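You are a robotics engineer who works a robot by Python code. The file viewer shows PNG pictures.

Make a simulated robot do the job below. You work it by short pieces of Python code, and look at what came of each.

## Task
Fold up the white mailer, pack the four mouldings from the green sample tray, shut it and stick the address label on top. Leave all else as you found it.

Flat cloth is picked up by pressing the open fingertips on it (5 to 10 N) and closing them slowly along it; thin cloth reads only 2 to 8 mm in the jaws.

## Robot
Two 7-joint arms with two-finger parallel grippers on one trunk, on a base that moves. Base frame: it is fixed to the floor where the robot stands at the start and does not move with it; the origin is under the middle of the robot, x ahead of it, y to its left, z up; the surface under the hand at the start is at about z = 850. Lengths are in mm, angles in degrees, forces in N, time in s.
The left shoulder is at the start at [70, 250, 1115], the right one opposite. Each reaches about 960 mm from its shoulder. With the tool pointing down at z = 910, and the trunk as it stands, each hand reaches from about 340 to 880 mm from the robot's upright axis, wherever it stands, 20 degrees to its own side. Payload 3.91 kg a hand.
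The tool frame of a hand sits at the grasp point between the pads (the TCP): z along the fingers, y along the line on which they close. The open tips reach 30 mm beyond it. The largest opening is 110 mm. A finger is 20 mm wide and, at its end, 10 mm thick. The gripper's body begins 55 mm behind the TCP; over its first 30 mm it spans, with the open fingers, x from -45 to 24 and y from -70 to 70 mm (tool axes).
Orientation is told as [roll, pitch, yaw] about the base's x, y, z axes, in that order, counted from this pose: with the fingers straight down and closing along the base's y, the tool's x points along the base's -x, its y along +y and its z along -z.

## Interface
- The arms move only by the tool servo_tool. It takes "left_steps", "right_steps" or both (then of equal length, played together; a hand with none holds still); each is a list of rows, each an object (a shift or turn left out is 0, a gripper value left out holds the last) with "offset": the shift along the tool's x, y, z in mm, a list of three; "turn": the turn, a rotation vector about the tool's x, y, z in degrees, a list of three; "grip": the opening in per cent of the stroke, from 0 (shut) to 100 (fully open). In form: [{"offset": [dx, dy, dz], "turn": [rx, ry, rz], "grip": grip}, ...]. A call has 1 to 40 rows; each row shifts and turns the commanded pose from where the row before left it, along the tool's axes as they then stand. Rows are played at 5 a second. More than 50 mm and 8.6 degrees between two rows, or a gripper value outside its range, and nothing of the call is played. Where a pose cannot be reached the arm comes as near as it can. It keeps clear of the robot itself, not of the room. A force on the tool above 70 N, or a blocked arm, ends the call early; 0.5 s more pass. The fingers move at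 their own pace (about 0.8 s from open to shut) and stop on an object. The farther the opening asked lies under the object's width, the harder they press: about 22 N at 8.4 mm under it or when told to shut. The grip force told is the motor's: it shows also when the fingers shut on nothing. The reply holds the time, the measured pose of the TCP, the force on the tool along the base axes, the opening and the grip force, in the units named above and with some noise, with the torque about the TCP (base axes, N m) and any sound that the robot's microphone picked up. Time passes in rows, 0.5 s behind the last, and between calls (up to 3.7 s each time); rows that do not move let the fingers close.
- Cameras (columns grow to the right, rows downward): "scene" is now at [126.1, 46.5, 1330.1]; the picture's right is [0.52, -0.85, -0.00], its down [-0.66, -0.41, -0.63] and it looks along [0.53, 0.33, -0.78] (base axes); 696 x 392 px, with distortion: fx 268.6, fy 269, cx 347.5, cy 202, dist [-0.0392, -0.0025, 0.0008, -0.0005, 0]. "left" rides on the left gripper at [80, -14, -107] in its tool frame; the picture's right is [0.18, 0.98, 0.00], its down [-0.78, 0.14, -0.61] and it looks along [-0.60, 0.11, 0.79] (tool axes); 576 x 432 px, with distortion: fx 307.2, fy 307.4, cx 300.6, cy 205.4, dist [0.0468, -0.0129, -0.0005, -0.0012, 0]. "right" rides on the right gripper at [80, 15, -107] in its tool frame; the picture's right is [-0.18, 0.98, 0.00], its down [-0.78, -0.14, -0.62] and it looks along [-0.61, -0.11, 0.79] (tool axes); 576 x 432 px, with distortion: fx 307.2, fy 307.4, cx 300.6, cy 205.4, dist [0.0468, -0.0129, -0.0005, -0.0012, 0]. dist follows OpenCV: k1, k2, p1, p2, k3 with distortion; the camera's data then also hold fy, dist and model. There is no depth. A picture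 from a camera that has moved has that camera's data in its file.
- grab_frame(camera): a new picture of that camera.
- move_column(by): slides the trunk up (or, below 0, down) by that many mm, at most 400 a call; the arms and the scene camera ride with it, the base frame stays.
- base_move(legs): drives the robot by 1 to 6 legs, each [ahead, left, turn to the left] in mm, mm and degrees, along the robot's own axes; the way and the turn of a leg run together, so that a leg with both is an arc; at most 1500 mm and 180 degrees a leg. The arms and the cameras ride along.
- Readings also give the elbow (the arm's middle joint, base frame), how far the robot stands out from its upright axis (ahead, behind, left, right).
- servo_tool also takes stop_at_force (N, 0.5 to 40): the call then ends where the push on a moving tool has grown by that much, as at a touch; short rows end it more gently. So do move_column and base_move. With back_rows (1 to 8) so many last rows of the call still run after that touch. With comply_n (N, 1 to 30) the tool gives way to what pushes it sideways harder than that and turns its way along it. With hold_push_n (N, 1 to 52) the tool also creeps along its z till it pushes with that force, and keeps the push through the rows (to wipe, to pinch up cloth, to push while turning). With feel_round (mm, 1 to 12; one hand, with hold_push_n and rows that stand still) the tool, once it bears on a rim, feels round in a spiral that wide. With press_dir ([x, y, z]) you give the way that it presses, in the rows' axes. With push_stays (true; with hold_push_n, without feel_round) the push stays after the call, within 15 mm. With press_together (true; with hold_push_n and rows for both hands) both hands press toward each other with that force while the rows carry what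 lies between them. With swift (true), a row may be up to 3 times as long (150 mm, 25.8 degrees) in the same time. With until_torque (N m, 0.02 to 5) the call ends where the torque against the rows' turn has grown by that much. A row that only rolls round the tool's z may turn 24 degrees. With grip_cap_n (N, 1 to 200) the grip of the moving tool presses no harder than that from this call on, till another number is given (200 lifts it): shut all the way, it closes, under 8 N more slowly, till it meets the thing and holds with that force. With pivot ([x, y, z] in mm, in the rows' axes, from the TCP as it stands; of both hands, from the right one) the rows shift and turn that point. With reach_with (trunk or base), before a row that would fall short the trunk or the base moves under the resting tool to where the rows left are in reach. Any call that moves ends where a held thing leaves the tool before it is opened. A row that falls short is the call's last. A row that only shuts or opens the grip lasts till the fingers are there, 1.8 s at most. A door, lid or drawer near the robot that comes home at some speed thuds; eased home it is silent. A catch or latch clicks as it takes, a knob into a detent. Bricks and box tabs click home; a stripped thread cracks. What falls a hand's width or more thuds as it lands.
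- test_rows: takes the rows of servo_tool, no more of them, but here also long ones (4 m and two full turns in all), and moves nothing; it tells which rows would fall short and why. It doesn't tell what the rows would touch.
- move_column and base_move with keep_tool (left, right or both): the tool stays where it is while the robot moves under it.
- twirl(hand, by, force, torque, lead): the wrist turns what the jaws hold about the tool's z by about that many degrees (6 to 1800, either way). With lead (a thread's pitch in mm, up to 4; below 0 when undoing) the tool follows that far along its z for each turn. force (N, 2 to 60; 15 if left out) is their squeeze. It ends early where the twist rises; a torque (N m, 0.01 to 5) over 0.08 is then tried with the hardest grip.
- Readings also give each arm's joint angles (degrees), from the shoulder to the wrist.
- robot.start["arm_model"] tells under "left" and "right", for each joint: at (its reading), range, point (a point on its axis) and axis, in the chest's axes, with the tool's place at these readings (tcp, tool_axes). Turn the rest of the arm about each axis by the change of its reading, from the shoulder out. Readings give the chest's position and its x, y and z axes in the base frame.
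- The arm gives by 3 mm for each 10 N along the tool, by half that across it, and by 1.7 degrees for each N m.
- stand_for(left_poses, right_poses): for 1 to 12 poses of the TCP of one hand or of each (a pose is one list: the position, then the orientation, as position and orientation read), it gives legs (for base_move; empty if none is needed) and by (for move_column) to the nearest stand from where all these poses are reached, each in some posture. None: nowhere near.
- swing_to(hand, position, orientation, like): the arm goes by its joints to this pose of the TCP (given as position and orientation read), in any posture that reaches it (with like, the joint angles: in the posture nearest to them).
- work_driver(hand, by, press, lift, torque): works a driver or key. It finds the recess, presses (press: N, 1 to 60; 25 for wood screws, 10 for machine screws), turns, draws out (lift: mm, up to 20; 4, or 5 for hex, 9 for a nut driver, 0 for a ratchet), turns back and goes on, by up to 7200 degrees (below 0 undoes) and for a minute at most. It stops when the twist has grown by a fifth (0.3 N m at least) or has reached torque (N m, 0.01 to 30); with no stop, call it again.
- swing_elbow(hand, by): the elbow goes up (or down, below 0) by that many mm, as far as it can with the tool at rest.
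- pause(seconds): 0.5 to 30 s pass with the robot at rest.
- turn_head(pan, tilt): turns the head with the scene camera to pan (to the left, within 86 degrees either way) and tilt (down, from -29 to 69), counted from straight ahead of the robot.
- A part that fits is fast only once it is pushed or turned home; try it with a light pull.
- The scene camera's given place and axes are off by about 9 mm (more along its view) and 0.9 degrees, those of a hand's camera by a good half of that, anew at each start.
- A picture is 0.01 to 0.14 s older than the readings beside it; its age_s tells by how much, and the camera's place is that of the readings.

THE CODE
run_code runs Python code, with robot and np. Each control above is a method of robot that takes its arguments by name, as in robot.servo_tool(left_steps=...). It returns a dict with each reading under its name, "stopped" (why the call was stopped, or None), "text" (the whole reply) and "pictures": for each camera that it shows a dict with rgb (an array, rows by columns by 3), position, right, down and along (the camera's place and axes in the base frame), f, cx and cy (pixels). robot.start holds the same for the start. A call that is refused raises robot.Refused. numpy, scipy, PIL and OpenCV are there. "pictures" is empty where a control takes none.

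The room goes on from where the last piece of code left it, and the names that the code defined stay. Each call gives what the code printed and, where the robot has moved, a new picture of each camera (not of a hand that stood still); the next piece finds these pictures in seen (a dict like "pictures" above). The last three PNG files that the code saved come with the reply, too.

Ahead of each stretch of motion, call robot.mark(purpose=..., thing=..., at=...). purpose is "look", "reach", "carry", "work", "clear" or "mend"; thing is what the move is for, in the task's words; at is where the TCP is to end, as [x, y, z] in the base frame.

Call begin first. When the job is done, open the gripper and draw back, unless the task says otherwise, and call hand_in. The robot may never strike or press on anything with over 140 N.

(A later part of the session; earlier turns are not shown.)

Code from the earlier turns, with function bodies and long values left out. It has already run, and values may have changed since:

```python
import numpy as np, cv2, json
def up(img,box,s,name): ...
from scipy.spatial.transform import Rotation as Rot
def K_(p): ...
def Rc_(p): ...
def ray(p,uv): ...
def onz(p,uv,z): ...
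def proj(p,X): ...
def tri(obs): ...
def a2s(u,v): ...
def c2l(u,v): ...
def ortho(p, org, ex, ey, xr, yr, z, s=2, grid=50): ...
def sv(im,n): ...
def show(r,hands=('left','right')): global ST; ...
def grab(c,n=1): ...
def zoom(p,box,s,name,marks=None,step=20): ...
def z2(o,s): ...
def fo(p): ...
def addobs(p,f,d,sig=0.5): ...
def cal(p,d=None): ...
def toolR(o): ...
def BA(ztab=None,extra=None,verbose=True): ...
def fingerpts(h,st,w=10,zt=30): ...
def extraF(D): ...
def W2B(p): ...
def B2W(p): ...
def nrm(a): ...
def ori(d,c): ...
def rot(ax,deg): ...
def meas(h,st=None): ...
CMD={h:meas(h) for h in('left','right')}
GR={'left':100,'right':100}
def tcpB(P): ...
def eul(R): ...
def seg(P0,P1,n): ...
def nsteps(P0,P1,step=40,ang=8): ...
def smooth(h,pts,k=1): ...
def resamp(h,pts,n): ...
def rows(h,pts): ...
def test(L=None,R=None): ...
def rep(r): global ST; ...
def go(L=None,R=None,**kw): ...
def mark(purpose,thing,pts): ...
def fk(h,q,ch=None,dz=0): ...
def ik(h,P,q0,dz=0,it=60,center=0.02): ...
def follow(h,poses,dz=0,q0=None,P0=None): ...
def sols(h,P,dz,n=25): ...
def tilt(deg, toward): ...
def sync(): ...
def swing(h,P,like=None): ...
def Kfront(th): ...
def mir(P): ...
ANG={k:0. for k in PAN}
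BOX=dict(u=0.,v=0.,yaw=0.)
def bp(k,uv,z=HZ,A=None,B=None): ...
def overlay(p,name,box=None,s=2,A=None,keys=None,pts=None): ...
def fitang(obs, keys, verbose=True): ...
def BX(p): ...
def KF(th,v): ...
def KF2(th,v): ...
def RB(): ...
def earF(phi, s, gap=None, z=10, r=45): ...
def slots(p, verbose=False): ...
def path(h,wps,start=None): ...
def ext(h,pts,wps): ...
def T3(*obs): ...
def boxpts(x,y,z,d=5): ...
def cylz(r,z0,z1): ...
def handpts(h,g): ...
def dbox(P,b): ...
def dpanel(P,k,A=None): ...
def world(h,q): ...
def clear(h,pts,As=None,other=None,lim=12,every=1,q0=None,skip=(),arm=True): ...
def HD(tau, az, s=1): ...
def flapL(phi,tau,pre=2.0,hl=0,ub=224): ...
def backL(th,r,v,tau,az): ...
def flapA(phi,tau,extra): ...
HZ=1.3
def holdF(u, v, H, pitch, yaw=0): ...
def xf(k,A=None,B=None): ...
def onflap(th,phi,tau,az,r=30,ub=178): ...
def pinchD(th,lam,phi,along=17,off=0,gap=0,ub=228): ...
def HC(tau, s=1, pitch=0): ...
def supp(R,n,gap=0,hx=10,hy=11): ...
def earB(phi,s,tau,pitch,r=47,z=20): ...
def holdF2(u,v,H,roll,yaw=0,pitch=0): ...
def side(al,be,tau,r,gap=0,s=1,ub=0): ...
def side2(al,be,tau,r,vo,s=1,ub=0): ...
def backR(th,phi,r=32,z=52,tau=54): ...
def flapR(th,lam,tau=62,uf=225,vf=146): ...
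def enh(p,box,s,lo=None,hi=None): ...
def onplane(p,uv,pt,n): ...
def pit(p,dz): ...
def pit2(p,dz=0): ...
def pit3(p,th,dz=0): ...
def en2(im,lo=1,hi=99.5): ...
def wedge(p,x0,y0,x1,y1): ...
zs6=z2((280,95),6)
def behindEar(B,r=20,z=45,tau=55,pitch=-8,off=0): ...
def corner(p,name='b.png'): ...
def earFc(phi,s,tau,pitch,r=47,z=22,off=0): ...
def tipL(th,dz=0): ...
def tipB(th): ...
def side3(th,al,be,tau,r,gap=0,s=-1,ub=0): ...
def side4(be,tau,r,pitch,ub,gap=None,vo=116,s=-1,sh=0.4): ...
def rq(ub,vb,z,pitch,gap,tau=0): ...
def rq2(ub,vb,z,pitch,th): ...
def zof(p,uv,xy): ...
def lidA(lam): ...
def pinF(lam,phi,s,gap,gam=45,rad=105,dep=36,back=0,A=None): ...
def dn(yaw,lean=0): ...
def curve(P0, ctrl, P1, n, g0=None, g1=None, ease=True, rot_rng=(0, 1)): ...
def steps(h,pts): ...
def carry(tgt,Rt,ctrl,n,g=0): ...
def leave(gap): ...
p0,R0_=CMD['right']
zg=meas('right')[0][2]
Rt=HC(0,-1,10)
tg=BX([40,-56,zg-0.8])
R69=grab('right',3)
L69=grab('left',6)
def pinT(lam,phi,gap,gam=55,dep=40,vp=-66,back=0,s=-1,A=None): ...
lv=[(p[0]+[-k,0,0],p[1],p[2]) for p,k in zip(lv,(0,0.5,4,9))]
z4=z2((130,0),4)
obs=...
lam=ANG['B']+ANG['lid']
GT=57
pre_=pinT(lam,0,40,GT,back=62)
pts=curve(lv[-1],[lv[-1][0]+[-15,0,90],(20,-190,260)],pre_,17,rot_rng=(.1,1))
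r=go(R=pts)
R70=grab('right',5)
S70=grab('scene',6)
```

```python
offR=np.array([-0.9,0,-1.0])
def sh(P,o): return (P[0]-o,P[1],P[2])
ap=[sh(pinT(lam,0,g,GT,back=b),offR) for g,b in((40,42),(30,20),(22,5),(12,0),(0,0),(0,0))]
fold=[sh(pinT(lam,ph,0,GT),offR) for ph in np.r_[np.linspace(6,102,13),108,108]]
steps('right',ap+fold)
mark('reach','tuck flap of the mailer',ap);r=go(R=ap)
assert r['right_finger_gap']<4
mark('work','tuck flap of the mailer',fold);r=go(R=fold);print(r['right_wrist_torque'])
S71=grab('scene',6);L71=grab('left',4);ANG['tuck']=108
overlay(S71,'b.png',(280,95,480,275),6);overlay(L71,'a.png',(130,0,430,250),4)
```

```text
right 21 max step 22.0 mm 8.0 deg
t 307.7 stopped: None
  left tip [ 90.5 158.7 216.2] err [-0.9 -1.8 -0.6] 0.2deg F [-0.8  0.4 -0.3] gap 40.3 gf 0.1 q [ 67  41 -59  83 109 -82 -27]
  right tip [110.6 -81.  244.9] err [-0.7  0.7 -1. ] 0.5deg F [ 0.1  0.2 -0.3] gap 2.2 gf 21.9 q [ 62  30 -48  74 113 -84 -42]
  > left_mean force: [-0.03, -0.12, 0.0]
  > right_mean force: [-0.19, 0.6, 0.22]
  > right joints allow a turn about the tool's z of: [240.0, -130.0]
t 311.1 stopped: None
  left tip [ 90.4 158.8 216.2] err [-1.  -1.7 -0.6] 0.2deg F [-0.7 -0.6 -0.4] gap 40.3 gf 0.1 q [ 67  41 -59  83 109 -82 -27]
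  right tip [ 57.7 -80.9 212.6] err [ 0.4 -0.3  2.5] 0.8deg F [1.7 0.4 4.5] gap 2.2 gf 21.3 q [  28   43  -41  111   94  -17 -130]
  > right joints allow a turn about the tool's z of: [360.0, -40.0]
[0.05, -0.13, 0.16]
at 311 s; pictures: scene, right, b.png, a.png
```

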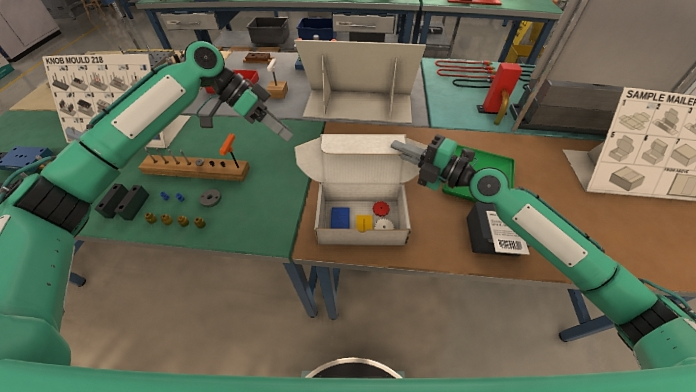

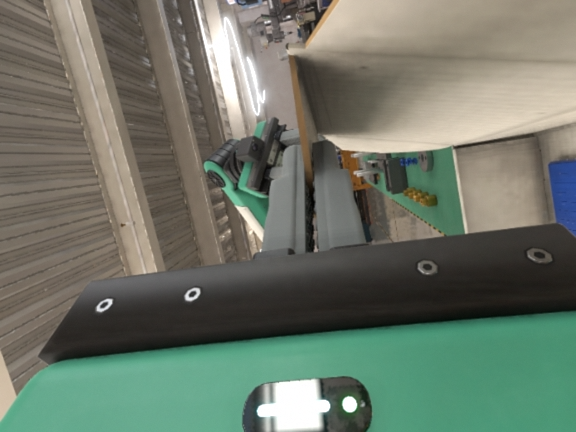

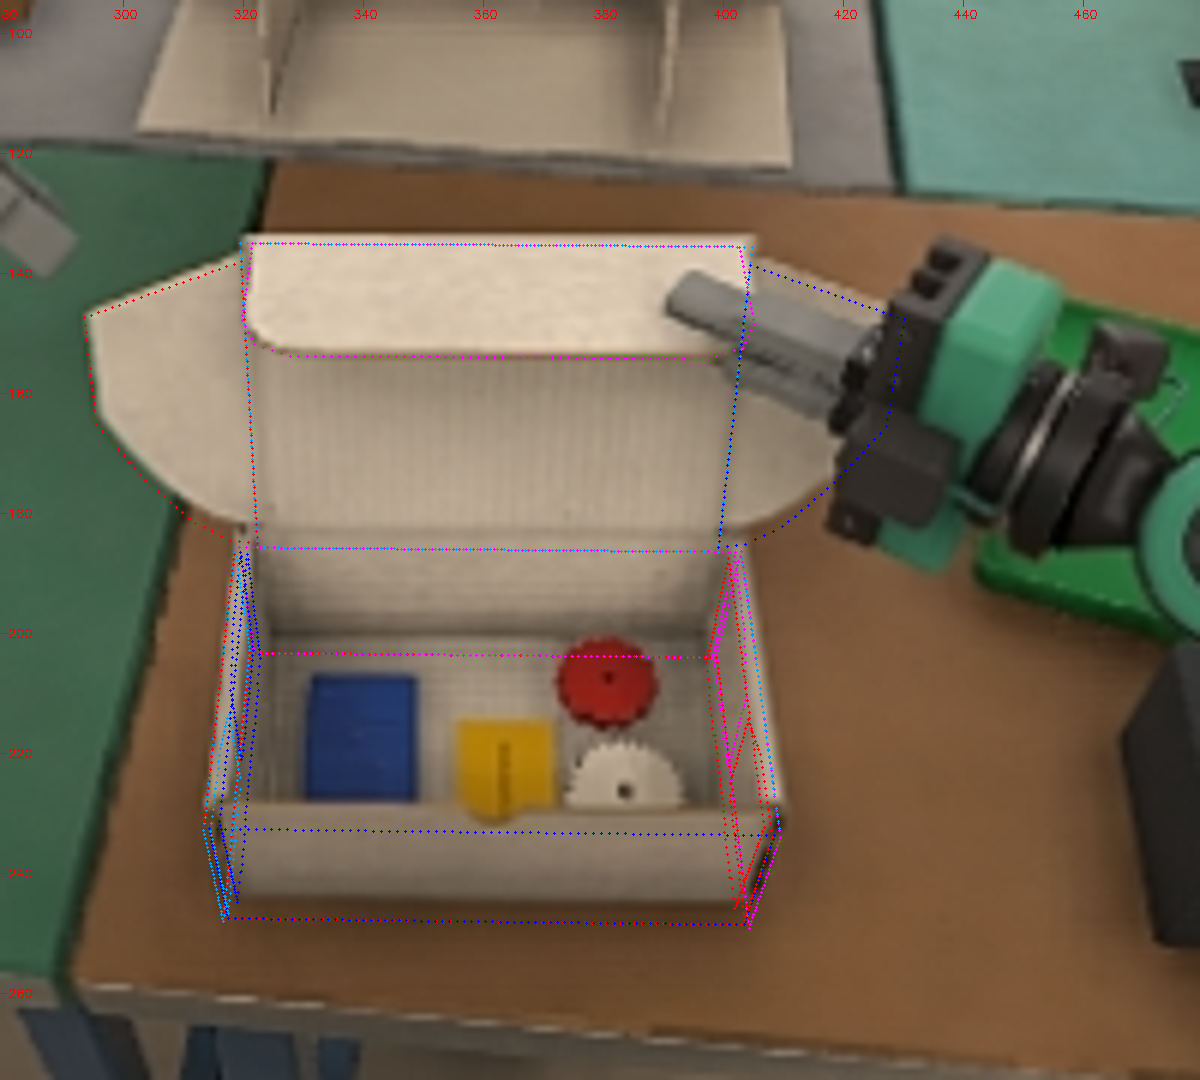

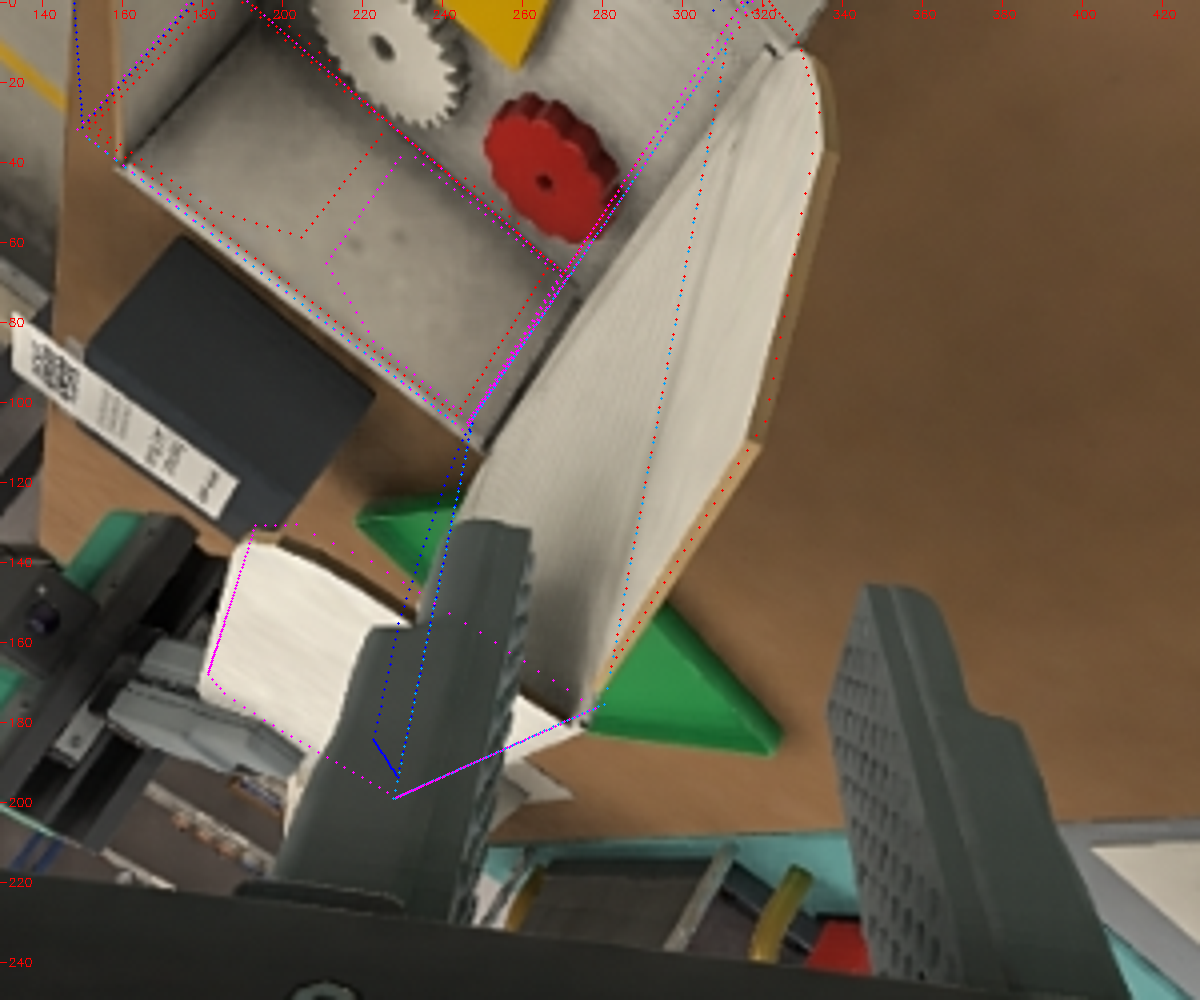

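```python
obs=[(S71,'F',(-147.3,111),zs6(214,801)),(S71,'F',(-147.3,-111),zs6(774,810)),(S71,'base',(-72.8,112),zs6(224,897),0),(S71,'base',(-72.8,-112),zs6(748,905),0),
 (S71,'lid',(286.5,103),zs6(241,237)),(S71,'lid',(286.5,-103),zs6(755,238)),(L71,'dL',(257,168.5),z4(755,446)),(L71,'dL',(209,168.5),z4(830,155)),(L71,'lid',(286.5,103),z4(588,724)),
 (L71,'OR',(-73.2,-189.6),z4(117,172)),(L71,'OR',(73.2,-189.6),z4(482,457)),(L71,'tuck',(355.5,78),z4(243,540))]
fitang(obs,['u','v','yaw','lid','dL','tuck']);lam=ANG['B']+ANG['lid']
overlay(S71,'b.png',(280,125,480,275),6);overlay(L71,'a.png',(130,0,430,250),4)
print(meas('right')[0],pinT(lam,ANG['tuck'],0,GT)[0],Rot.from_matrix(meas('right')[1]@pinT(lam,ANG['tuck'],0,GT)[1].T).as_rotvec(degrees=True))
```

```text
{'u': -12.6, 'v': -15.7, 'yaw': -0.9, 'lid': -13.0, 'dL': 6.0, 'tuck': 103.4} [ 0.8  0.1  0.5 -0.6  1.7 -0.1  0.1 -0.6  0.5 -0.2  0.6 -0.  -0.5  0.   0.6 -0.   0.1 -0.5 -0.3 -2.1  2.1 -0.8  0.2  0.1]
[ 57.7 -80.9 212.6] [ 56.7 -82.8 212.6] [ 0.1  0.1 -0.4]
at 311 s; pictures: b.png, a.png
```

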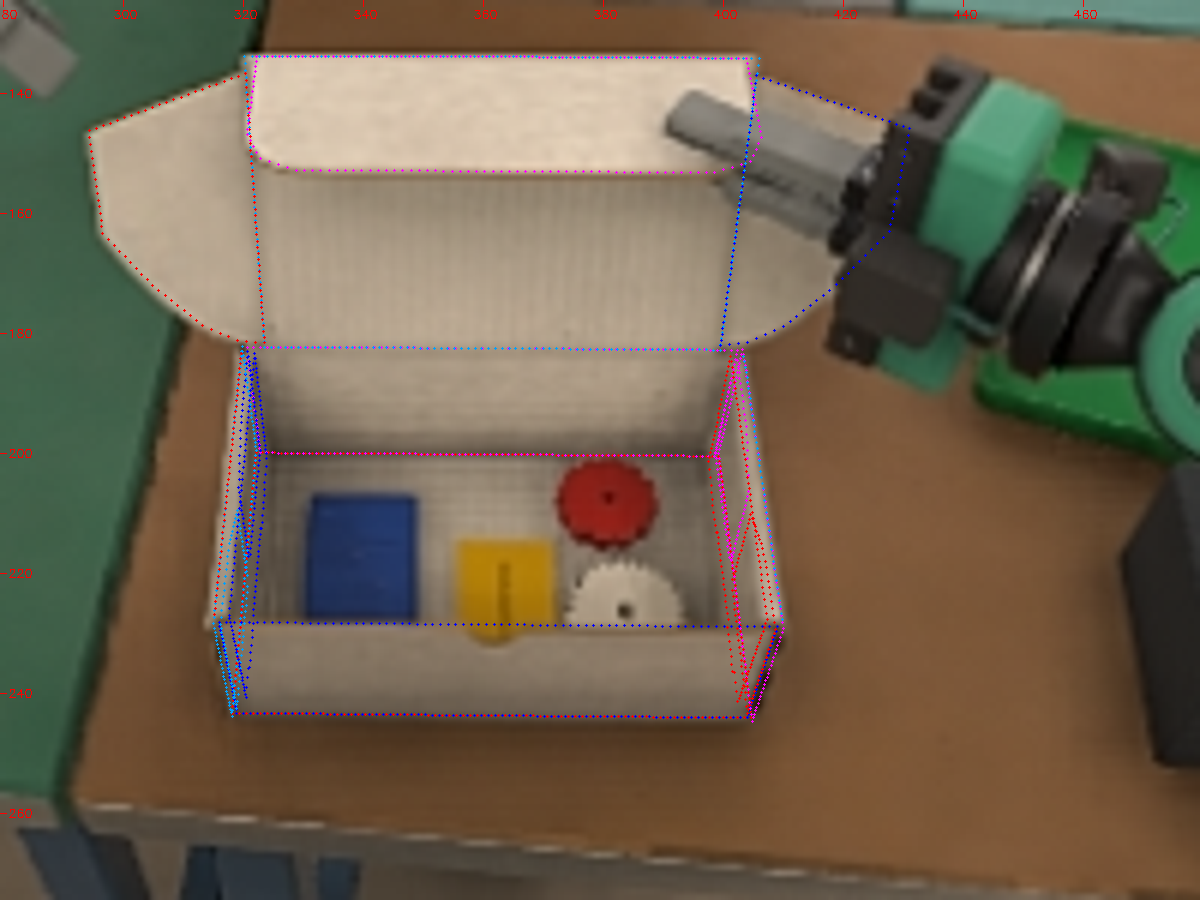

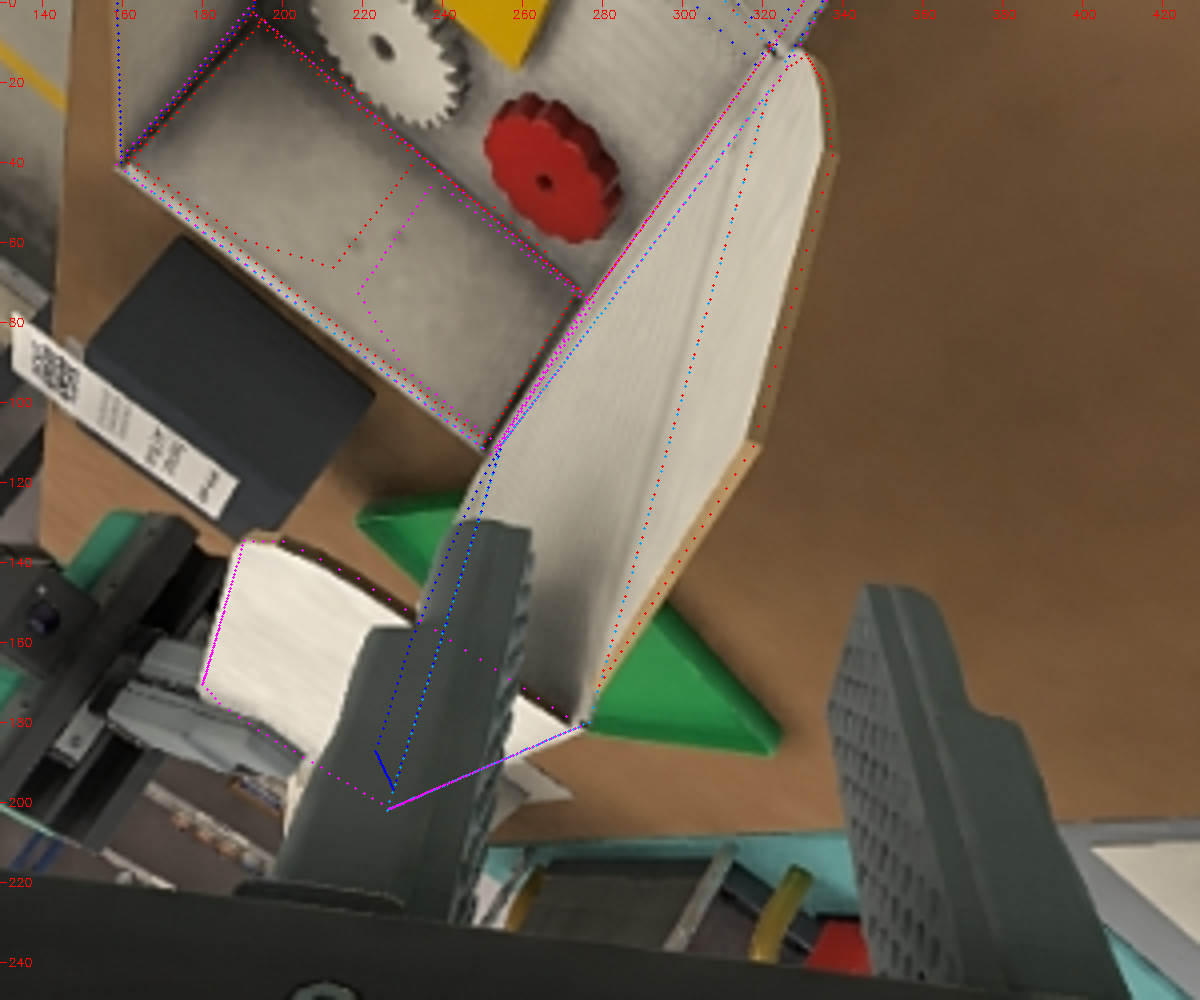

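```python
BOX['v']=-14.8
offR=np.array([0.,0.5,-0.5])
ret=[sh(pinT(l_,ph,0,GT),offR) for l_,ph in zip(np.linspace(75,72,7),np.linspace(96,54,7))]
ret+=[sh(pinT(72,54,g,GT,back=b),offR) for g,b in((24,0),(30,8),(36,30),(40,56))]
ANG['tuck']=55;ANG['lid']=72-ANG['B']
GF=dict(gam=40,rad=98,dep=38)
preR=pinF(72,1,-1,40,back=62,**GF);preL=pinF(72,6,1,40,back=62,**GF)
mv=curve(ret[-1],[ret[-1][0]+[0,-40,10],preR[0]+[0,-25,15]],preR,7)
steps('right',ret+mv);qR=clear('right',ret[7:]+mv,every=2)
sched=[(72,8),(73,16),(74,24),(75,32),(76,40),(78,48),(80,56),(82,64),(84,72),(87,80),(90,87),(94,93),(100,96),(107,96),(114,95),(121,94),(126,93)]
FR=[pinF(l_,ph,-1,0,**GF) for l_,ph in sched];FL=[pinF(l_,ph,1,0,**GF) for l_,ph in sched]
As=[dict(lid=l_-ANG['B'],dL=ph,dR=ph) for l_,ph in sched]
qL=None
for i in range(len(sched)):
    if i%2==0: print(sched[i])
    import io,contextlib
    with contextlib.redirect_stdout(io.StringIO() if i%2 else __import__('sys').stdout):
        qR=clear('right',[FR[i]],As=[As[i]],other=FL[i],q0=qR,skip=('dR',));qL=clear('left',[FL[i]],As=[As[i]],other=FR[i],q0=qL,skip=('dL',))
```

```text
right 18 max step 26.0 mm 8.1 deg
0 [ 80. -83. 242.] q[ 49  42 -45 104  90 -51 -69] m40 e4 
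2 [  70. -108.  255.] q[ 48  45 -43 106  93 -52 -70] m38 e0 
4 [  64. -149.  268.] q[ 51  49 -42 104  99 -60 -67] m40 e0 
6 [  77. -180.  256.] q[ 57  47 -45  95 104 -73 -61] m42 e0 
8 [  92. -200.  237.] q[ 63  43 -49  83 106 -85 -55] m30 e0 
10 [ 102. -198.  215.] q[ 68  37 -55  71 109 -95 -49] m20 e0 
(72, 8)
0 [  84. -157.  171.] q[ 63  38 -57  80 104 -85 -40] m30 e0 
0 [ 89. 124. 171.] q[ 66  36 -61  79 105 -82 -39] m33 e0 
(74, 24)
0 [  71. -154.  175.] q[ 62  44 -59  93  95 -75 -19] m40 e0 
0 [ 76. 121. 175.] q[ 65  41 -64  93  96 -73 -17] m42 e0 
(76, 40)
0 [  59. -148.  177.] q[ 63  46 -61 104  82 -71   5] m40 e0 
0 [ 64. 116. 177.] q[ 67  44 -67 103  82 -68   8] m41 e0 
(80, 56)
0 [  45. -140.  178.] q[ 63  47 -64 114  65 -72  31] m30 e0 
0 [ 49. 108. 178.] q[ 68  44 -70 113  64 -70  34] m31 e0 
(84, 72)
0 [  34. -130.  178.] q[ 63  43 -67 120  48 -80  54] m24 e0 
0 [ 38.  99. 178.] q[ 68  40 -73 119  48 -79  57] m25 e0 
(90, 87)
0 [  22. -120.  174.] q[ 62  38 -71 124  33 -92  72] m20 e0 
0 [ 25.  90. 174.] q[ 67  34 -76 122  34 -91  76] m22 e0 
(100, 96)
0 [   6. -114.  166.] q[ 59  35 -77 127  16 -99  85] m16 e0 body-tuck 12
0 [  9.  84. 166.] q[ 64  31 -82 125  18 -99  89] m16 e0 body-tuck 12
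(114, 95)
0 [ -15. -114.  151.] q[ 55  36 -86 131  -7 -97  90] m13 e0 
0 [-11.  85. 151.] q[  61   32  -92  128   -4 -100   95] m15 e0 
(126, 93)
0 [ -28. -116.  133.] q[ 51  37 -93 129 -27 -95  94] m15 e0 
0 [-25.  86. 133.] q[  57   32 -100  127  -24  -99   98] m16 e0
at 311 s; pictures: none, as the robot has not moved
```

```python
mark('clear','tuck flap of the mailer',ret);r=go(R=ret)
mvL=curve((*CMD['left'],GR['left']),[],preL,7)
mark('reach','dust flaps of the mailer',[FR[0]]);r=go(L=mvL,R=mv)
S72=grab('scene',6);L72=grab('left',5);R72=grab('right',5)
overlay(S72,'b.png',(280,95,480,275),6);overlay(L72,'a.png',(130,0,430,250),4);overlay(R72,'c.png',(170,0,470,250),4)
```

```text
t 314.1 stopped: None
  left tip [ 89.8 158.6 215.9] err [-1.6 -1.9 -0.9] 0.2deg F [-0.2 -0.6  1. ] gap 40.3 gf 0.0 q [ 67  41 -59  83 109 -82 -27]
  right tip [  59.8 -131.2  267.7] err [-1.6 -1.7  0.8] 0.4deg F [1.1 0.4 0.5] gap 40.5 gf 0.0 q [ 47  49 -41 109  97 -52 -71]
  > right joints allow a turn about the tool's z of: [250.0, -100.0]
t 316.6 stopped: None
  left tip [100.7 162.  214.5] err [-0.9 -1.8 -2.8] 0.3deg F [ 0.3 -0.2  0.3] gap 40.3 gf 0.0 q [ 69  38 -59  77 109 -89 -42]
  right tip [ 101.4 -198.9  214.8] err [-0.8 -1.4 -0.4] 0.3deg F [-0.2  0.5 -0.1] gap 40.5 gf 0.1 q [ 67  38 -55  72 109 -95 -49]
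  > left joints allow a turn about the tool's z of: [130.0, -220.0]
  > right joints allow a turn about the tool's z of: [230.0, -120.0]
at 317 s; pictures: scene, right, left, b.png, a.png, c.png
```

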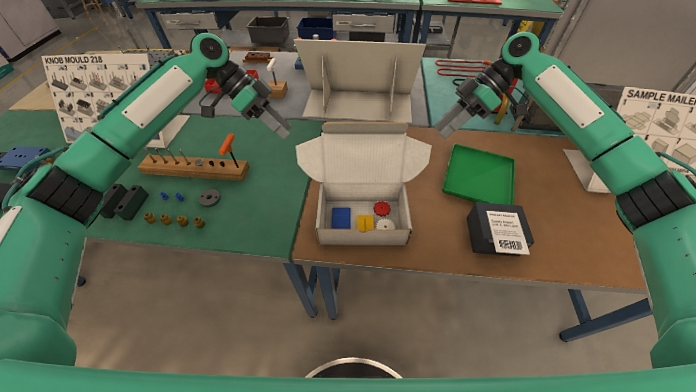

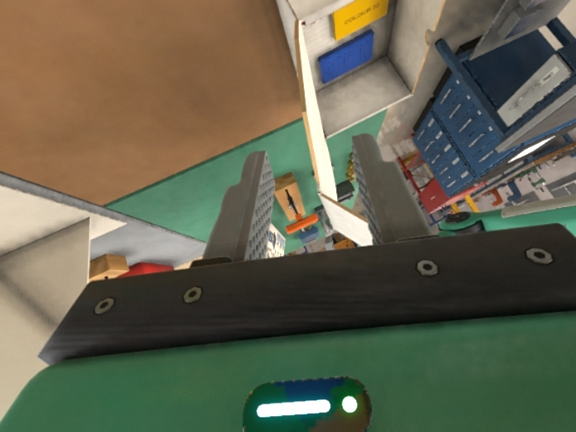

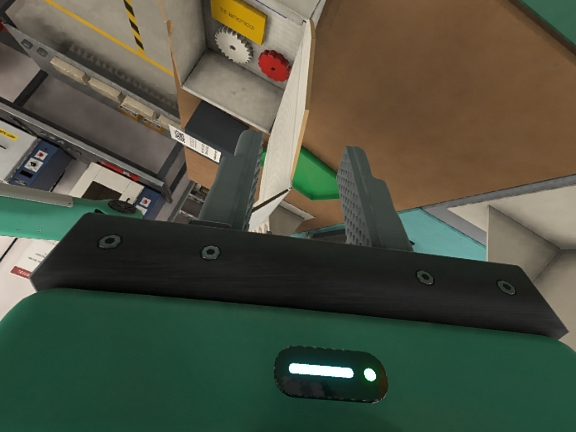

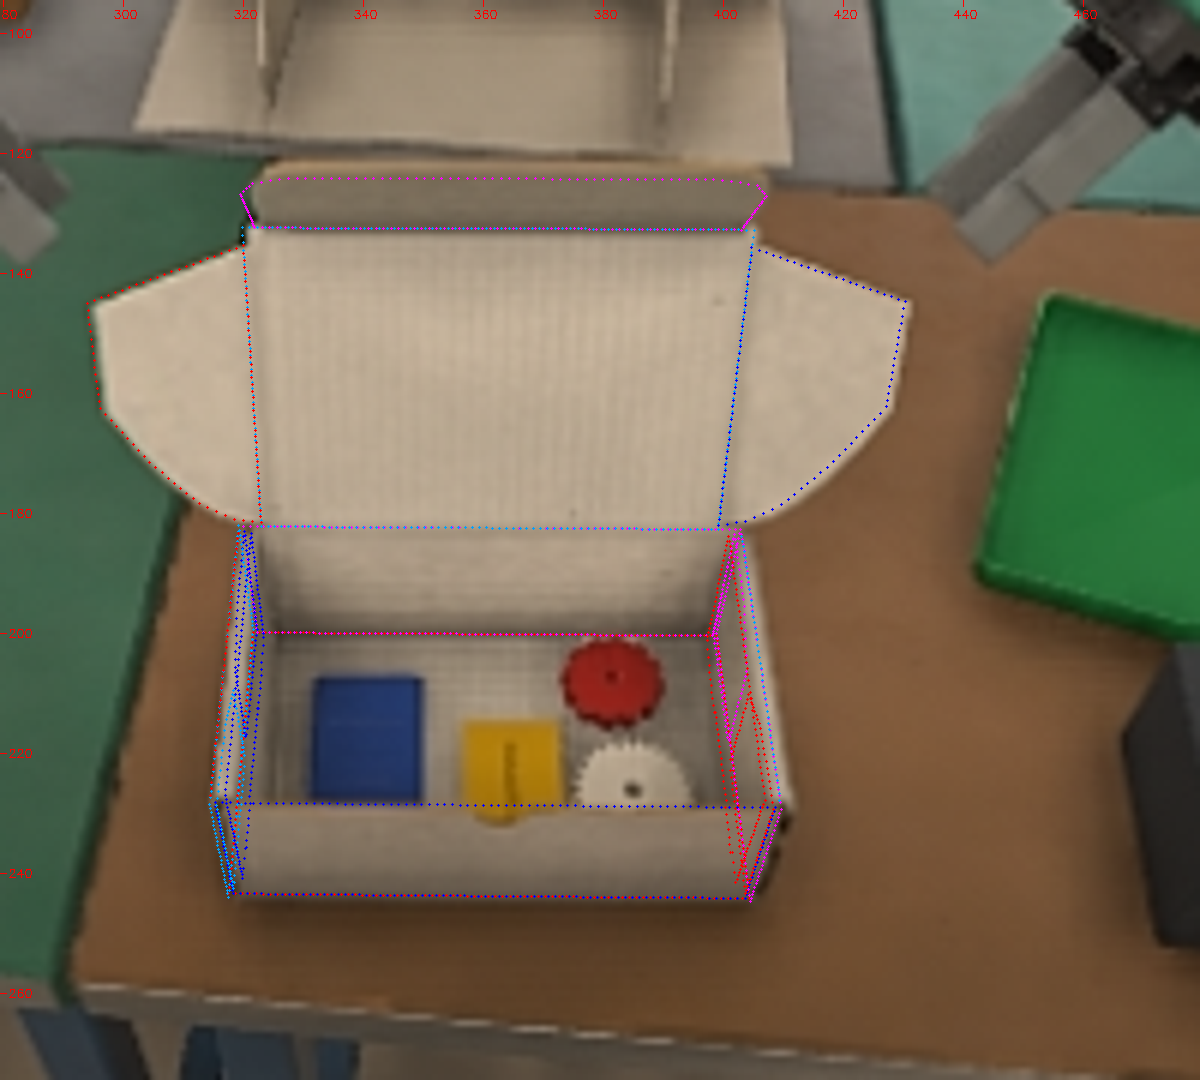

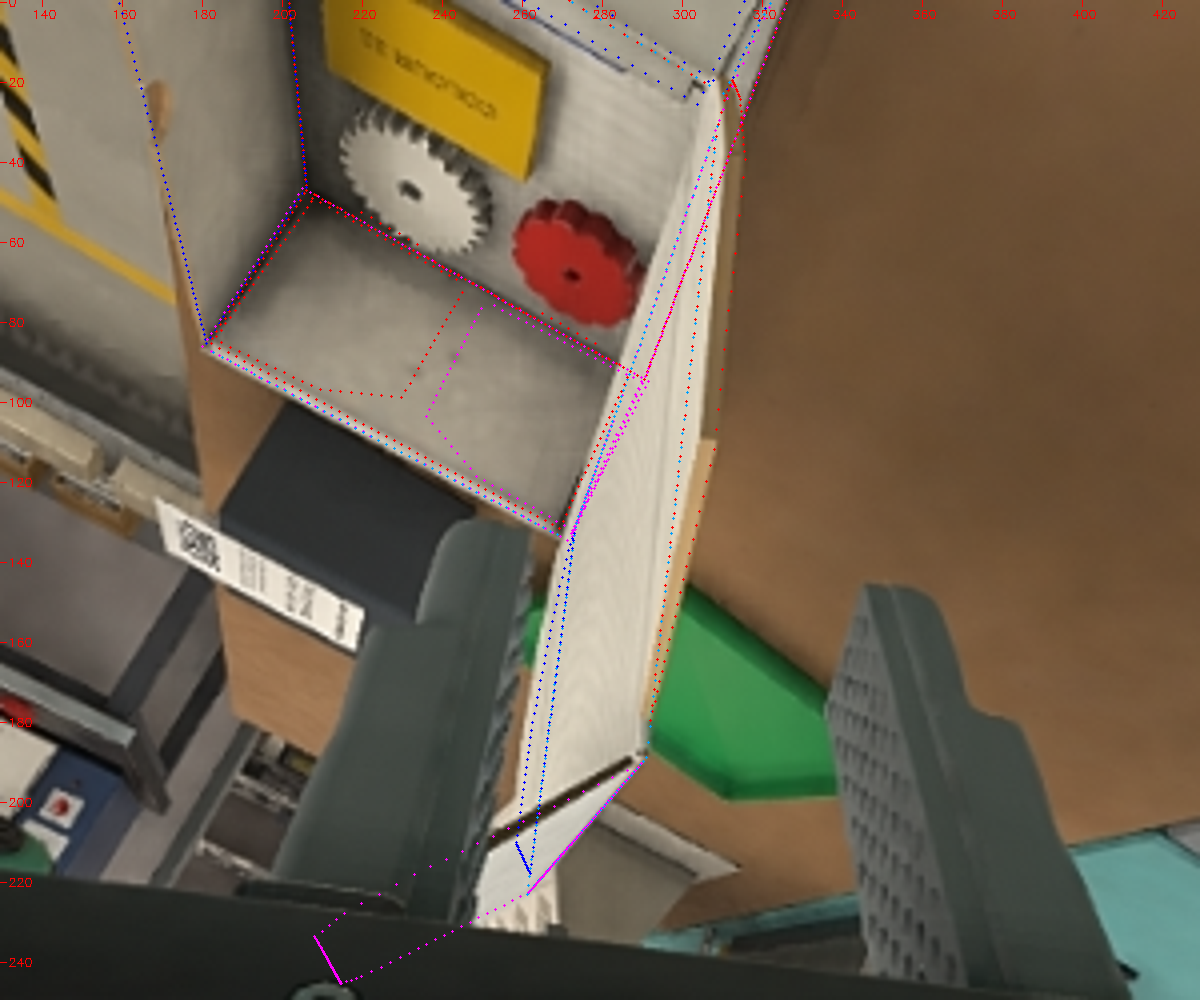

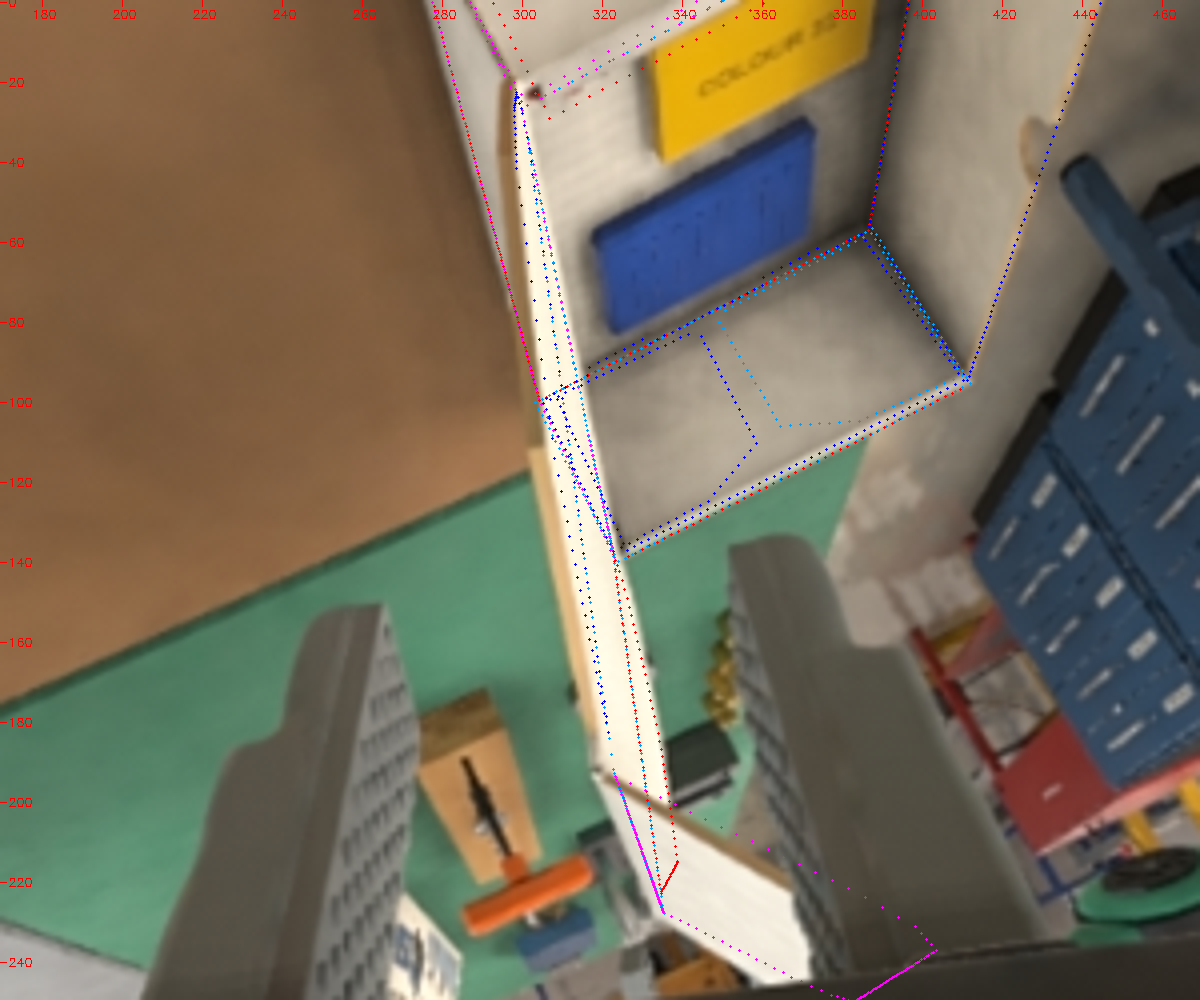

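```python
z4r=z2((170,0),4)
obs=[(R72,'dR',(257,-168.5),z4r(535,450)),(R72,'lid',(286.5,-103),z4r(598,772)),(R72,'OL',(-73.2,189.6),z4r(968,385)),(R72,'OL',(73.2,189.6),z4r(625,558)),
 (L72,'dL',(257,168.5),z4(707,440)),(L72,'lid',(286.5,103),z4(645,757)),(L72,'OR',(-73.2,-189.6),z4(203,350)),(L72,'OR',(73.2,-189.6),z4(565,540)),
 (S72,'base',(-72.8,112),zs6(230,897),0),(S72,'base',(-72.8,-112),zs6(753,903),0),(S72,'tuck',(355.5,0),zs6(510,164))]
fitang(obs,['u','v','yaw','lid','dL','dR','tuck']);lam=ANG['B']+ANG['lid']
oL=np.array([-0.9,-1.5,-1.2]);oR=np.array([-0.8,-0.8,-0.5])
apn=((40,42),(30,20),(22,5),(12,0),(0,0),(0,0))
AR=[sh(pinF(lam,ANG['dR'],-1,g,back=b,**GF),oR) for g,b in apn];AL=[sh(pinF(lam,ANG['dL'],1,g,back=b,**GF),oL) for g,b in apn]
mark('reach','dust flaps of the mailer',AR);r=go(L=AL,R=AR)
assert r['right_finger_gap']<4 and r['left_finger_gap']<4
sched=[(72,8),(73,16),(74,24),(75,32),(76,40),(78,47.5),(80,55),(82,62.5),(84,70),(86,77.5),(88,84.5),(91,91),(94,96)]
FR=[sh(pinF(l_,ph,-1,0,**GF),oR) for l_,ph in sched];FL=[sh(pinF(l_,ph+max(0,(40-ph)/40*3),1,0,**GF),oL) for l_,ph in sched]
steps('right',FR);steps('left',FL)
mark('work','dust flaps of the mailer',FR);r=go(L=FL,R=FR);print(r['left_wrist_torque'],r['right_wrist_torque'])
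ANG.update(lid=94-ANG['B'],dL=96,dR=96)
S73=grab('scene',6);L73=grab('left',5);R73=grab('right',5)
overlay(S73,'b.png',(280,95,480,275),6);overlay(L73,'a.png',(100,0,500,250),3);overlay(R73,'c.png',(100,0,500,250),3)
```

```text
{'u': -13.8, 'v': -16.2, 'yaw': -0.6, 'lid': -17.0, 'dL': 6.7, 'dR': 0.3, 'tuck': 51.7} [ 0.4  2.2  1.2 -0.7  1.9 -1.6 -0.8  0.  -0.2  1.8  1.1 -0.3 -0.3 -0.4  0.2  0.   0.8  0.6 -0.3 -0.  -0.5  0. ]
t 319.0 stopped: None
  left tip [ 88.9 122.3 170.1] err [-1.5 -2.6 -1.7] 0.4deg F [ 0.2  0.1 -0.3] gap 2.3 gf 22.3 q [ 65  35 -61  79 106 -84 -39]
  right tip [  89.6 -157.6  166.8] err [-1.7 -0.1 -2.9] 0.4deg F [ 0.4 -0.  -0.8] gap 2.2 gf 21.1 q [ 64  36 -57  74 107 -90 -48]
  > left_mean force: [0.42, 0.39, -0.22]
  > right_mean force: [-0.41, -0.13, 0.36]
  > left joints allow a turn about the tool's z of: [130.0, -220.0]
  > right joints allow a turn about the tool's z of: [230.0, -120.0]
right 13 max step 11.0 mm 8.1 deg
left 13 max step 11.0 mm 7.8 deg
t 322.1 stopped: None
  left tip [ 18.3  82.6 172.9] err [ 0.5 -1.5  0.1] 0.4deg F [ 0.1 -2.7  0.6] gap 2.3 gf 22.6 q [  63   30  -76  123   25 -101   84]
  right tip [  16.6 -115.7  170.5] err [ 1.  -1.  -1.6] 0.1deg F [ 1.   2.2 -0.2] gap 2.4 gf 22.1 q [  58   34  -71  125   23 -100   80]
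  > left joints allow a turn about the tool's z of: [310.0, -150.0]
  > right joints allow a turn about the tool's z of: [150.0, -310.0]
[-0.08, -0.04, -0.23] [-0.04, 0.07, 0.22]
at 322 s; pictures: scene, right, left, b.png, a.png, c.png
```

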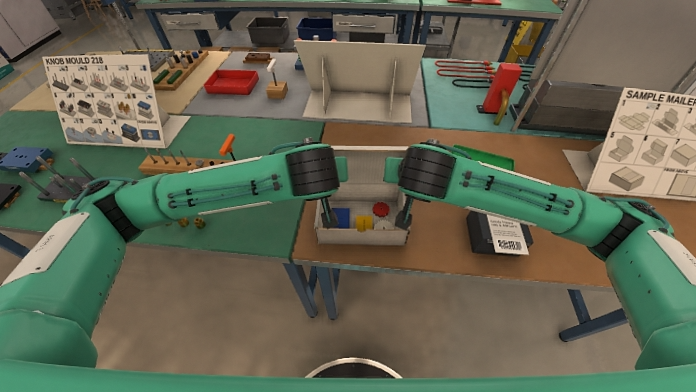

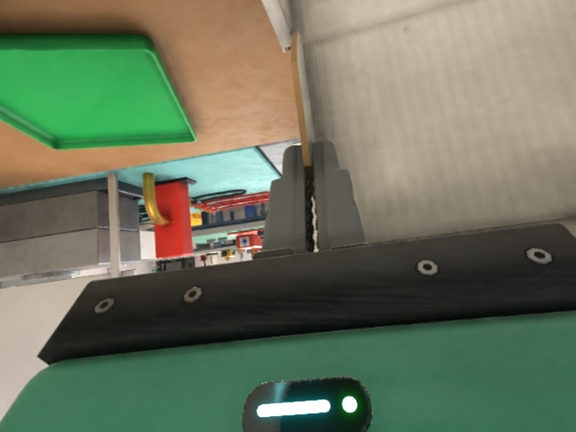

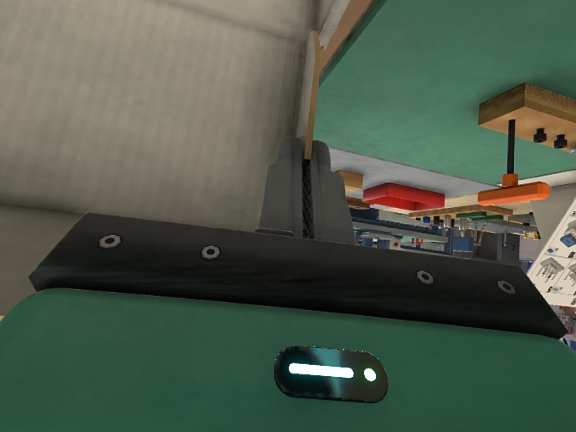

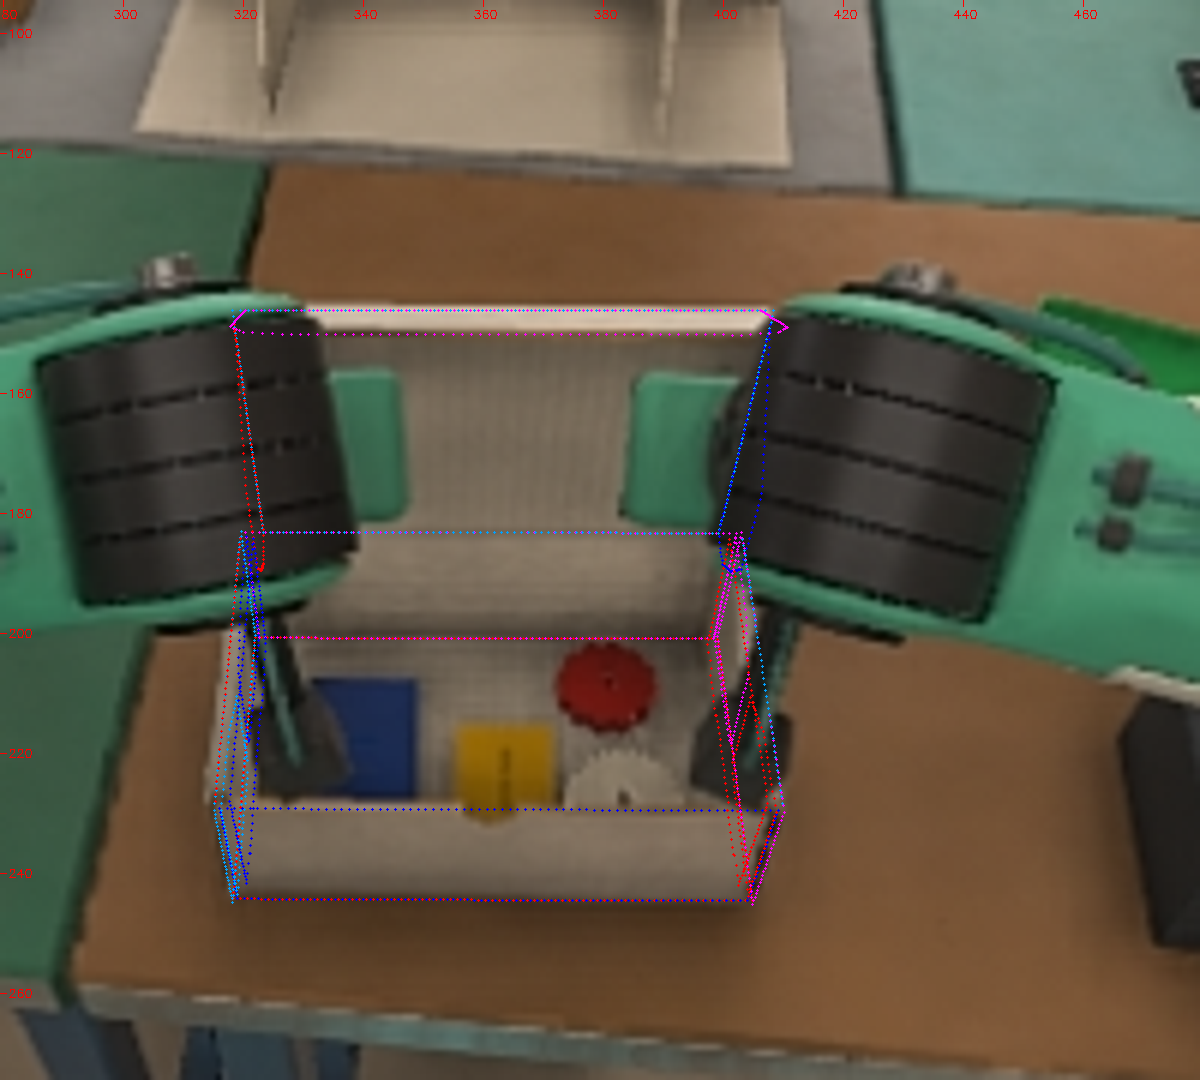

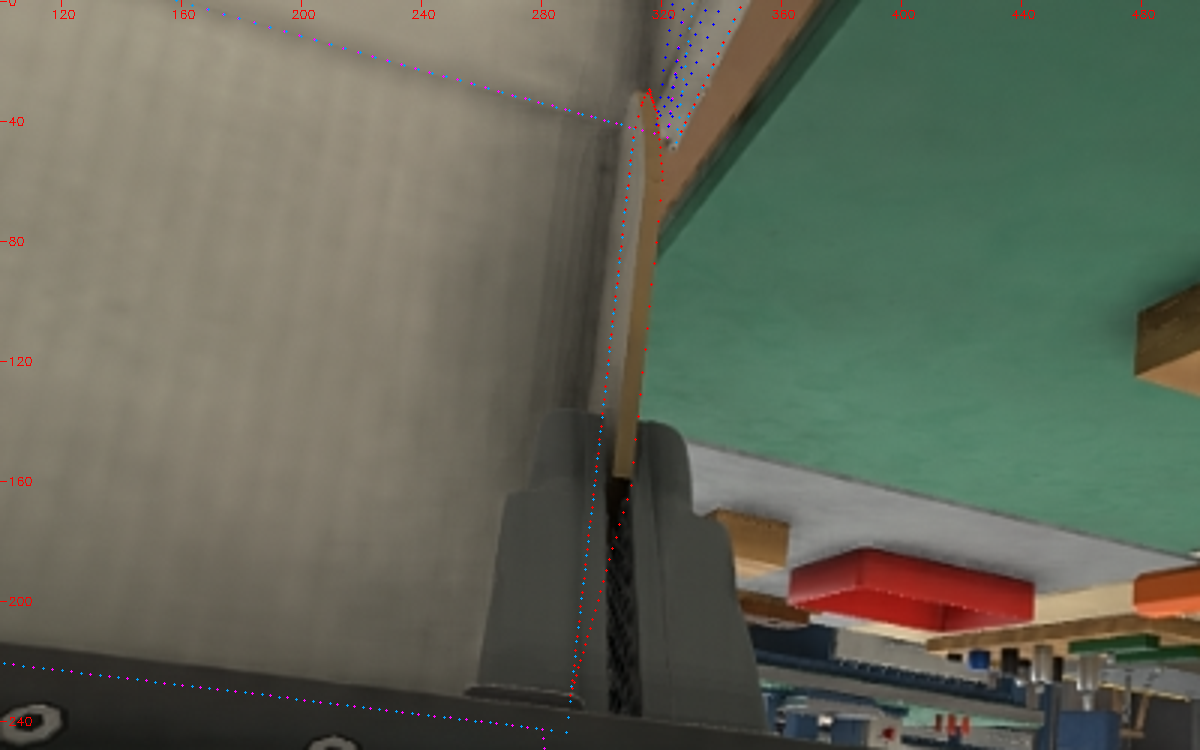

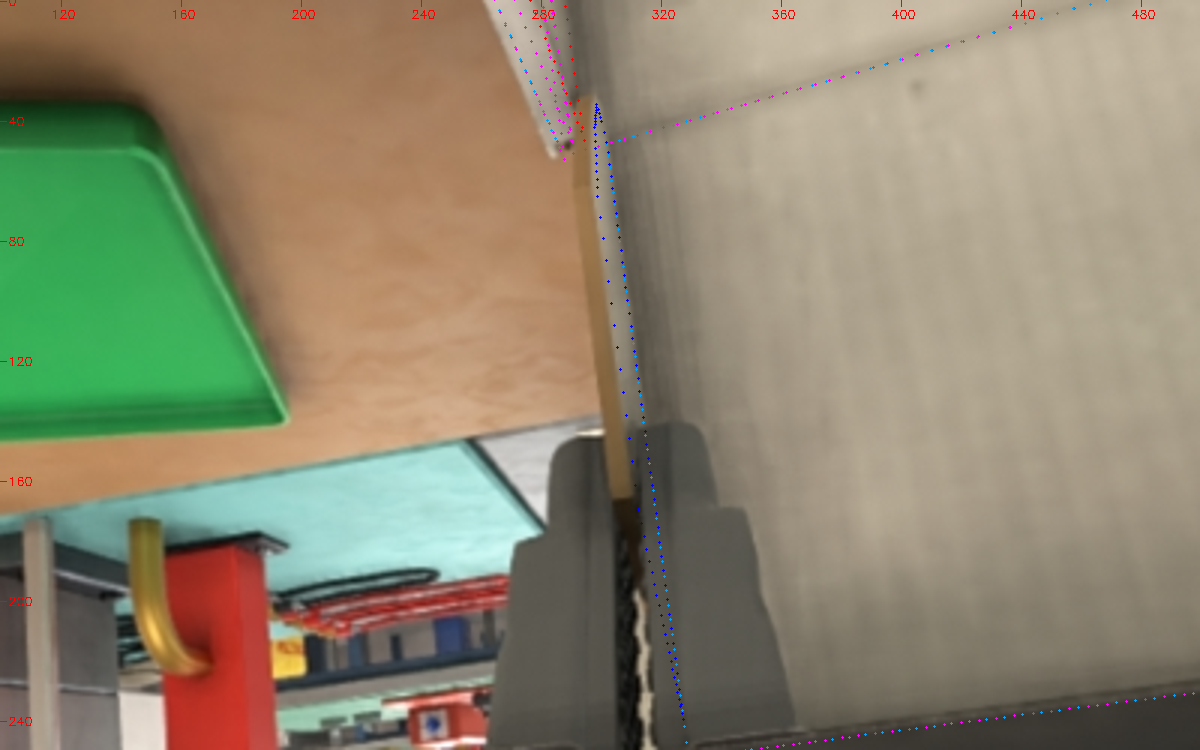

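```python
sched=[(100,96.5),(106,96.5),(112,96),(118,95),(124,94),(129,93)]
FR=[sh(pinF(l_,ph,-1,0,**GF),oR) for l_,ph in sched];FL=[sh(pinF(l_,ph,1,0,**GF),oL) for l_,ph in sched]
As=[dict(lid=l_-ANG['B'],dL=ph,dR=ph) for l_,ph in sched]
clear('right',FR,As=As,other=FL[-1],skip=('dR',),every=5,lim=15);clear('left',FL,As=As,other=FR[-1],skip=('dL',),every=5,lim=15);test(L=FL,R=FR)
mark('work','lid of the mailer',FR);r=go(L=FL,R=FR,stop_at_force=10);print(r['left_wrist_torque'],r['right_wrist_torque'])
ANG.update(lid=129-ANG['B'],dL=93,dR=93)
S74=grab('scene',6);L74=grab('left',5);R74=grab('right',5)
overlay(S74,'b.png',(280,125,480,275),6);zoom(L74,(200,0,400,200),5,'a.png');zoom(R74,(200,0,400,200),5,'c.png')
```

```text
0 [   6. -114.  167.] q[  57   34  -74  127   15 -100   83] m15 e0 body-tuck 13
5 [ -31. -116.  129.] q[ 47  38 -92 128 -33 -93  94] m16 e0 
0 [  8.  84. 168.] q[  62   30  -80  125   17 -101   88] m14 e0 body-tuck 13
5 [-29.  87. 130.] q[ 54  32 -99 126 -30 -98  97] m17 e0 
6 every row is in reach
t 326.0 stopped: None
  left tip [-31.1  84.5 129.4] err [-2.2 -2.1 -0.5] 0.5deg F [-0.8 -0.9 -0.9] gap 2.3 gf 21.7 q [  56   32 -102  126  -29 -100   98]
  right tip [ -31.8 -117.1  129.4] err [-0.7 -0.9  0.2] 0.1deg F [0.3 1.1 3.6] gap 2.3 gf 21.6 q [ 48  38 -94 129 -33 -94  94]
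  > left joints allow a turn about the tool's z of: [320.0, -140.0]
  > right joints allow a turn about the tool's z of: [150.0, -320.0]
[0.1, -0.15, -0.15] [-0.09, -0.07, 0.06]
at 326 s; pictures: scene, right, left, b.png, a.png, c.png
```

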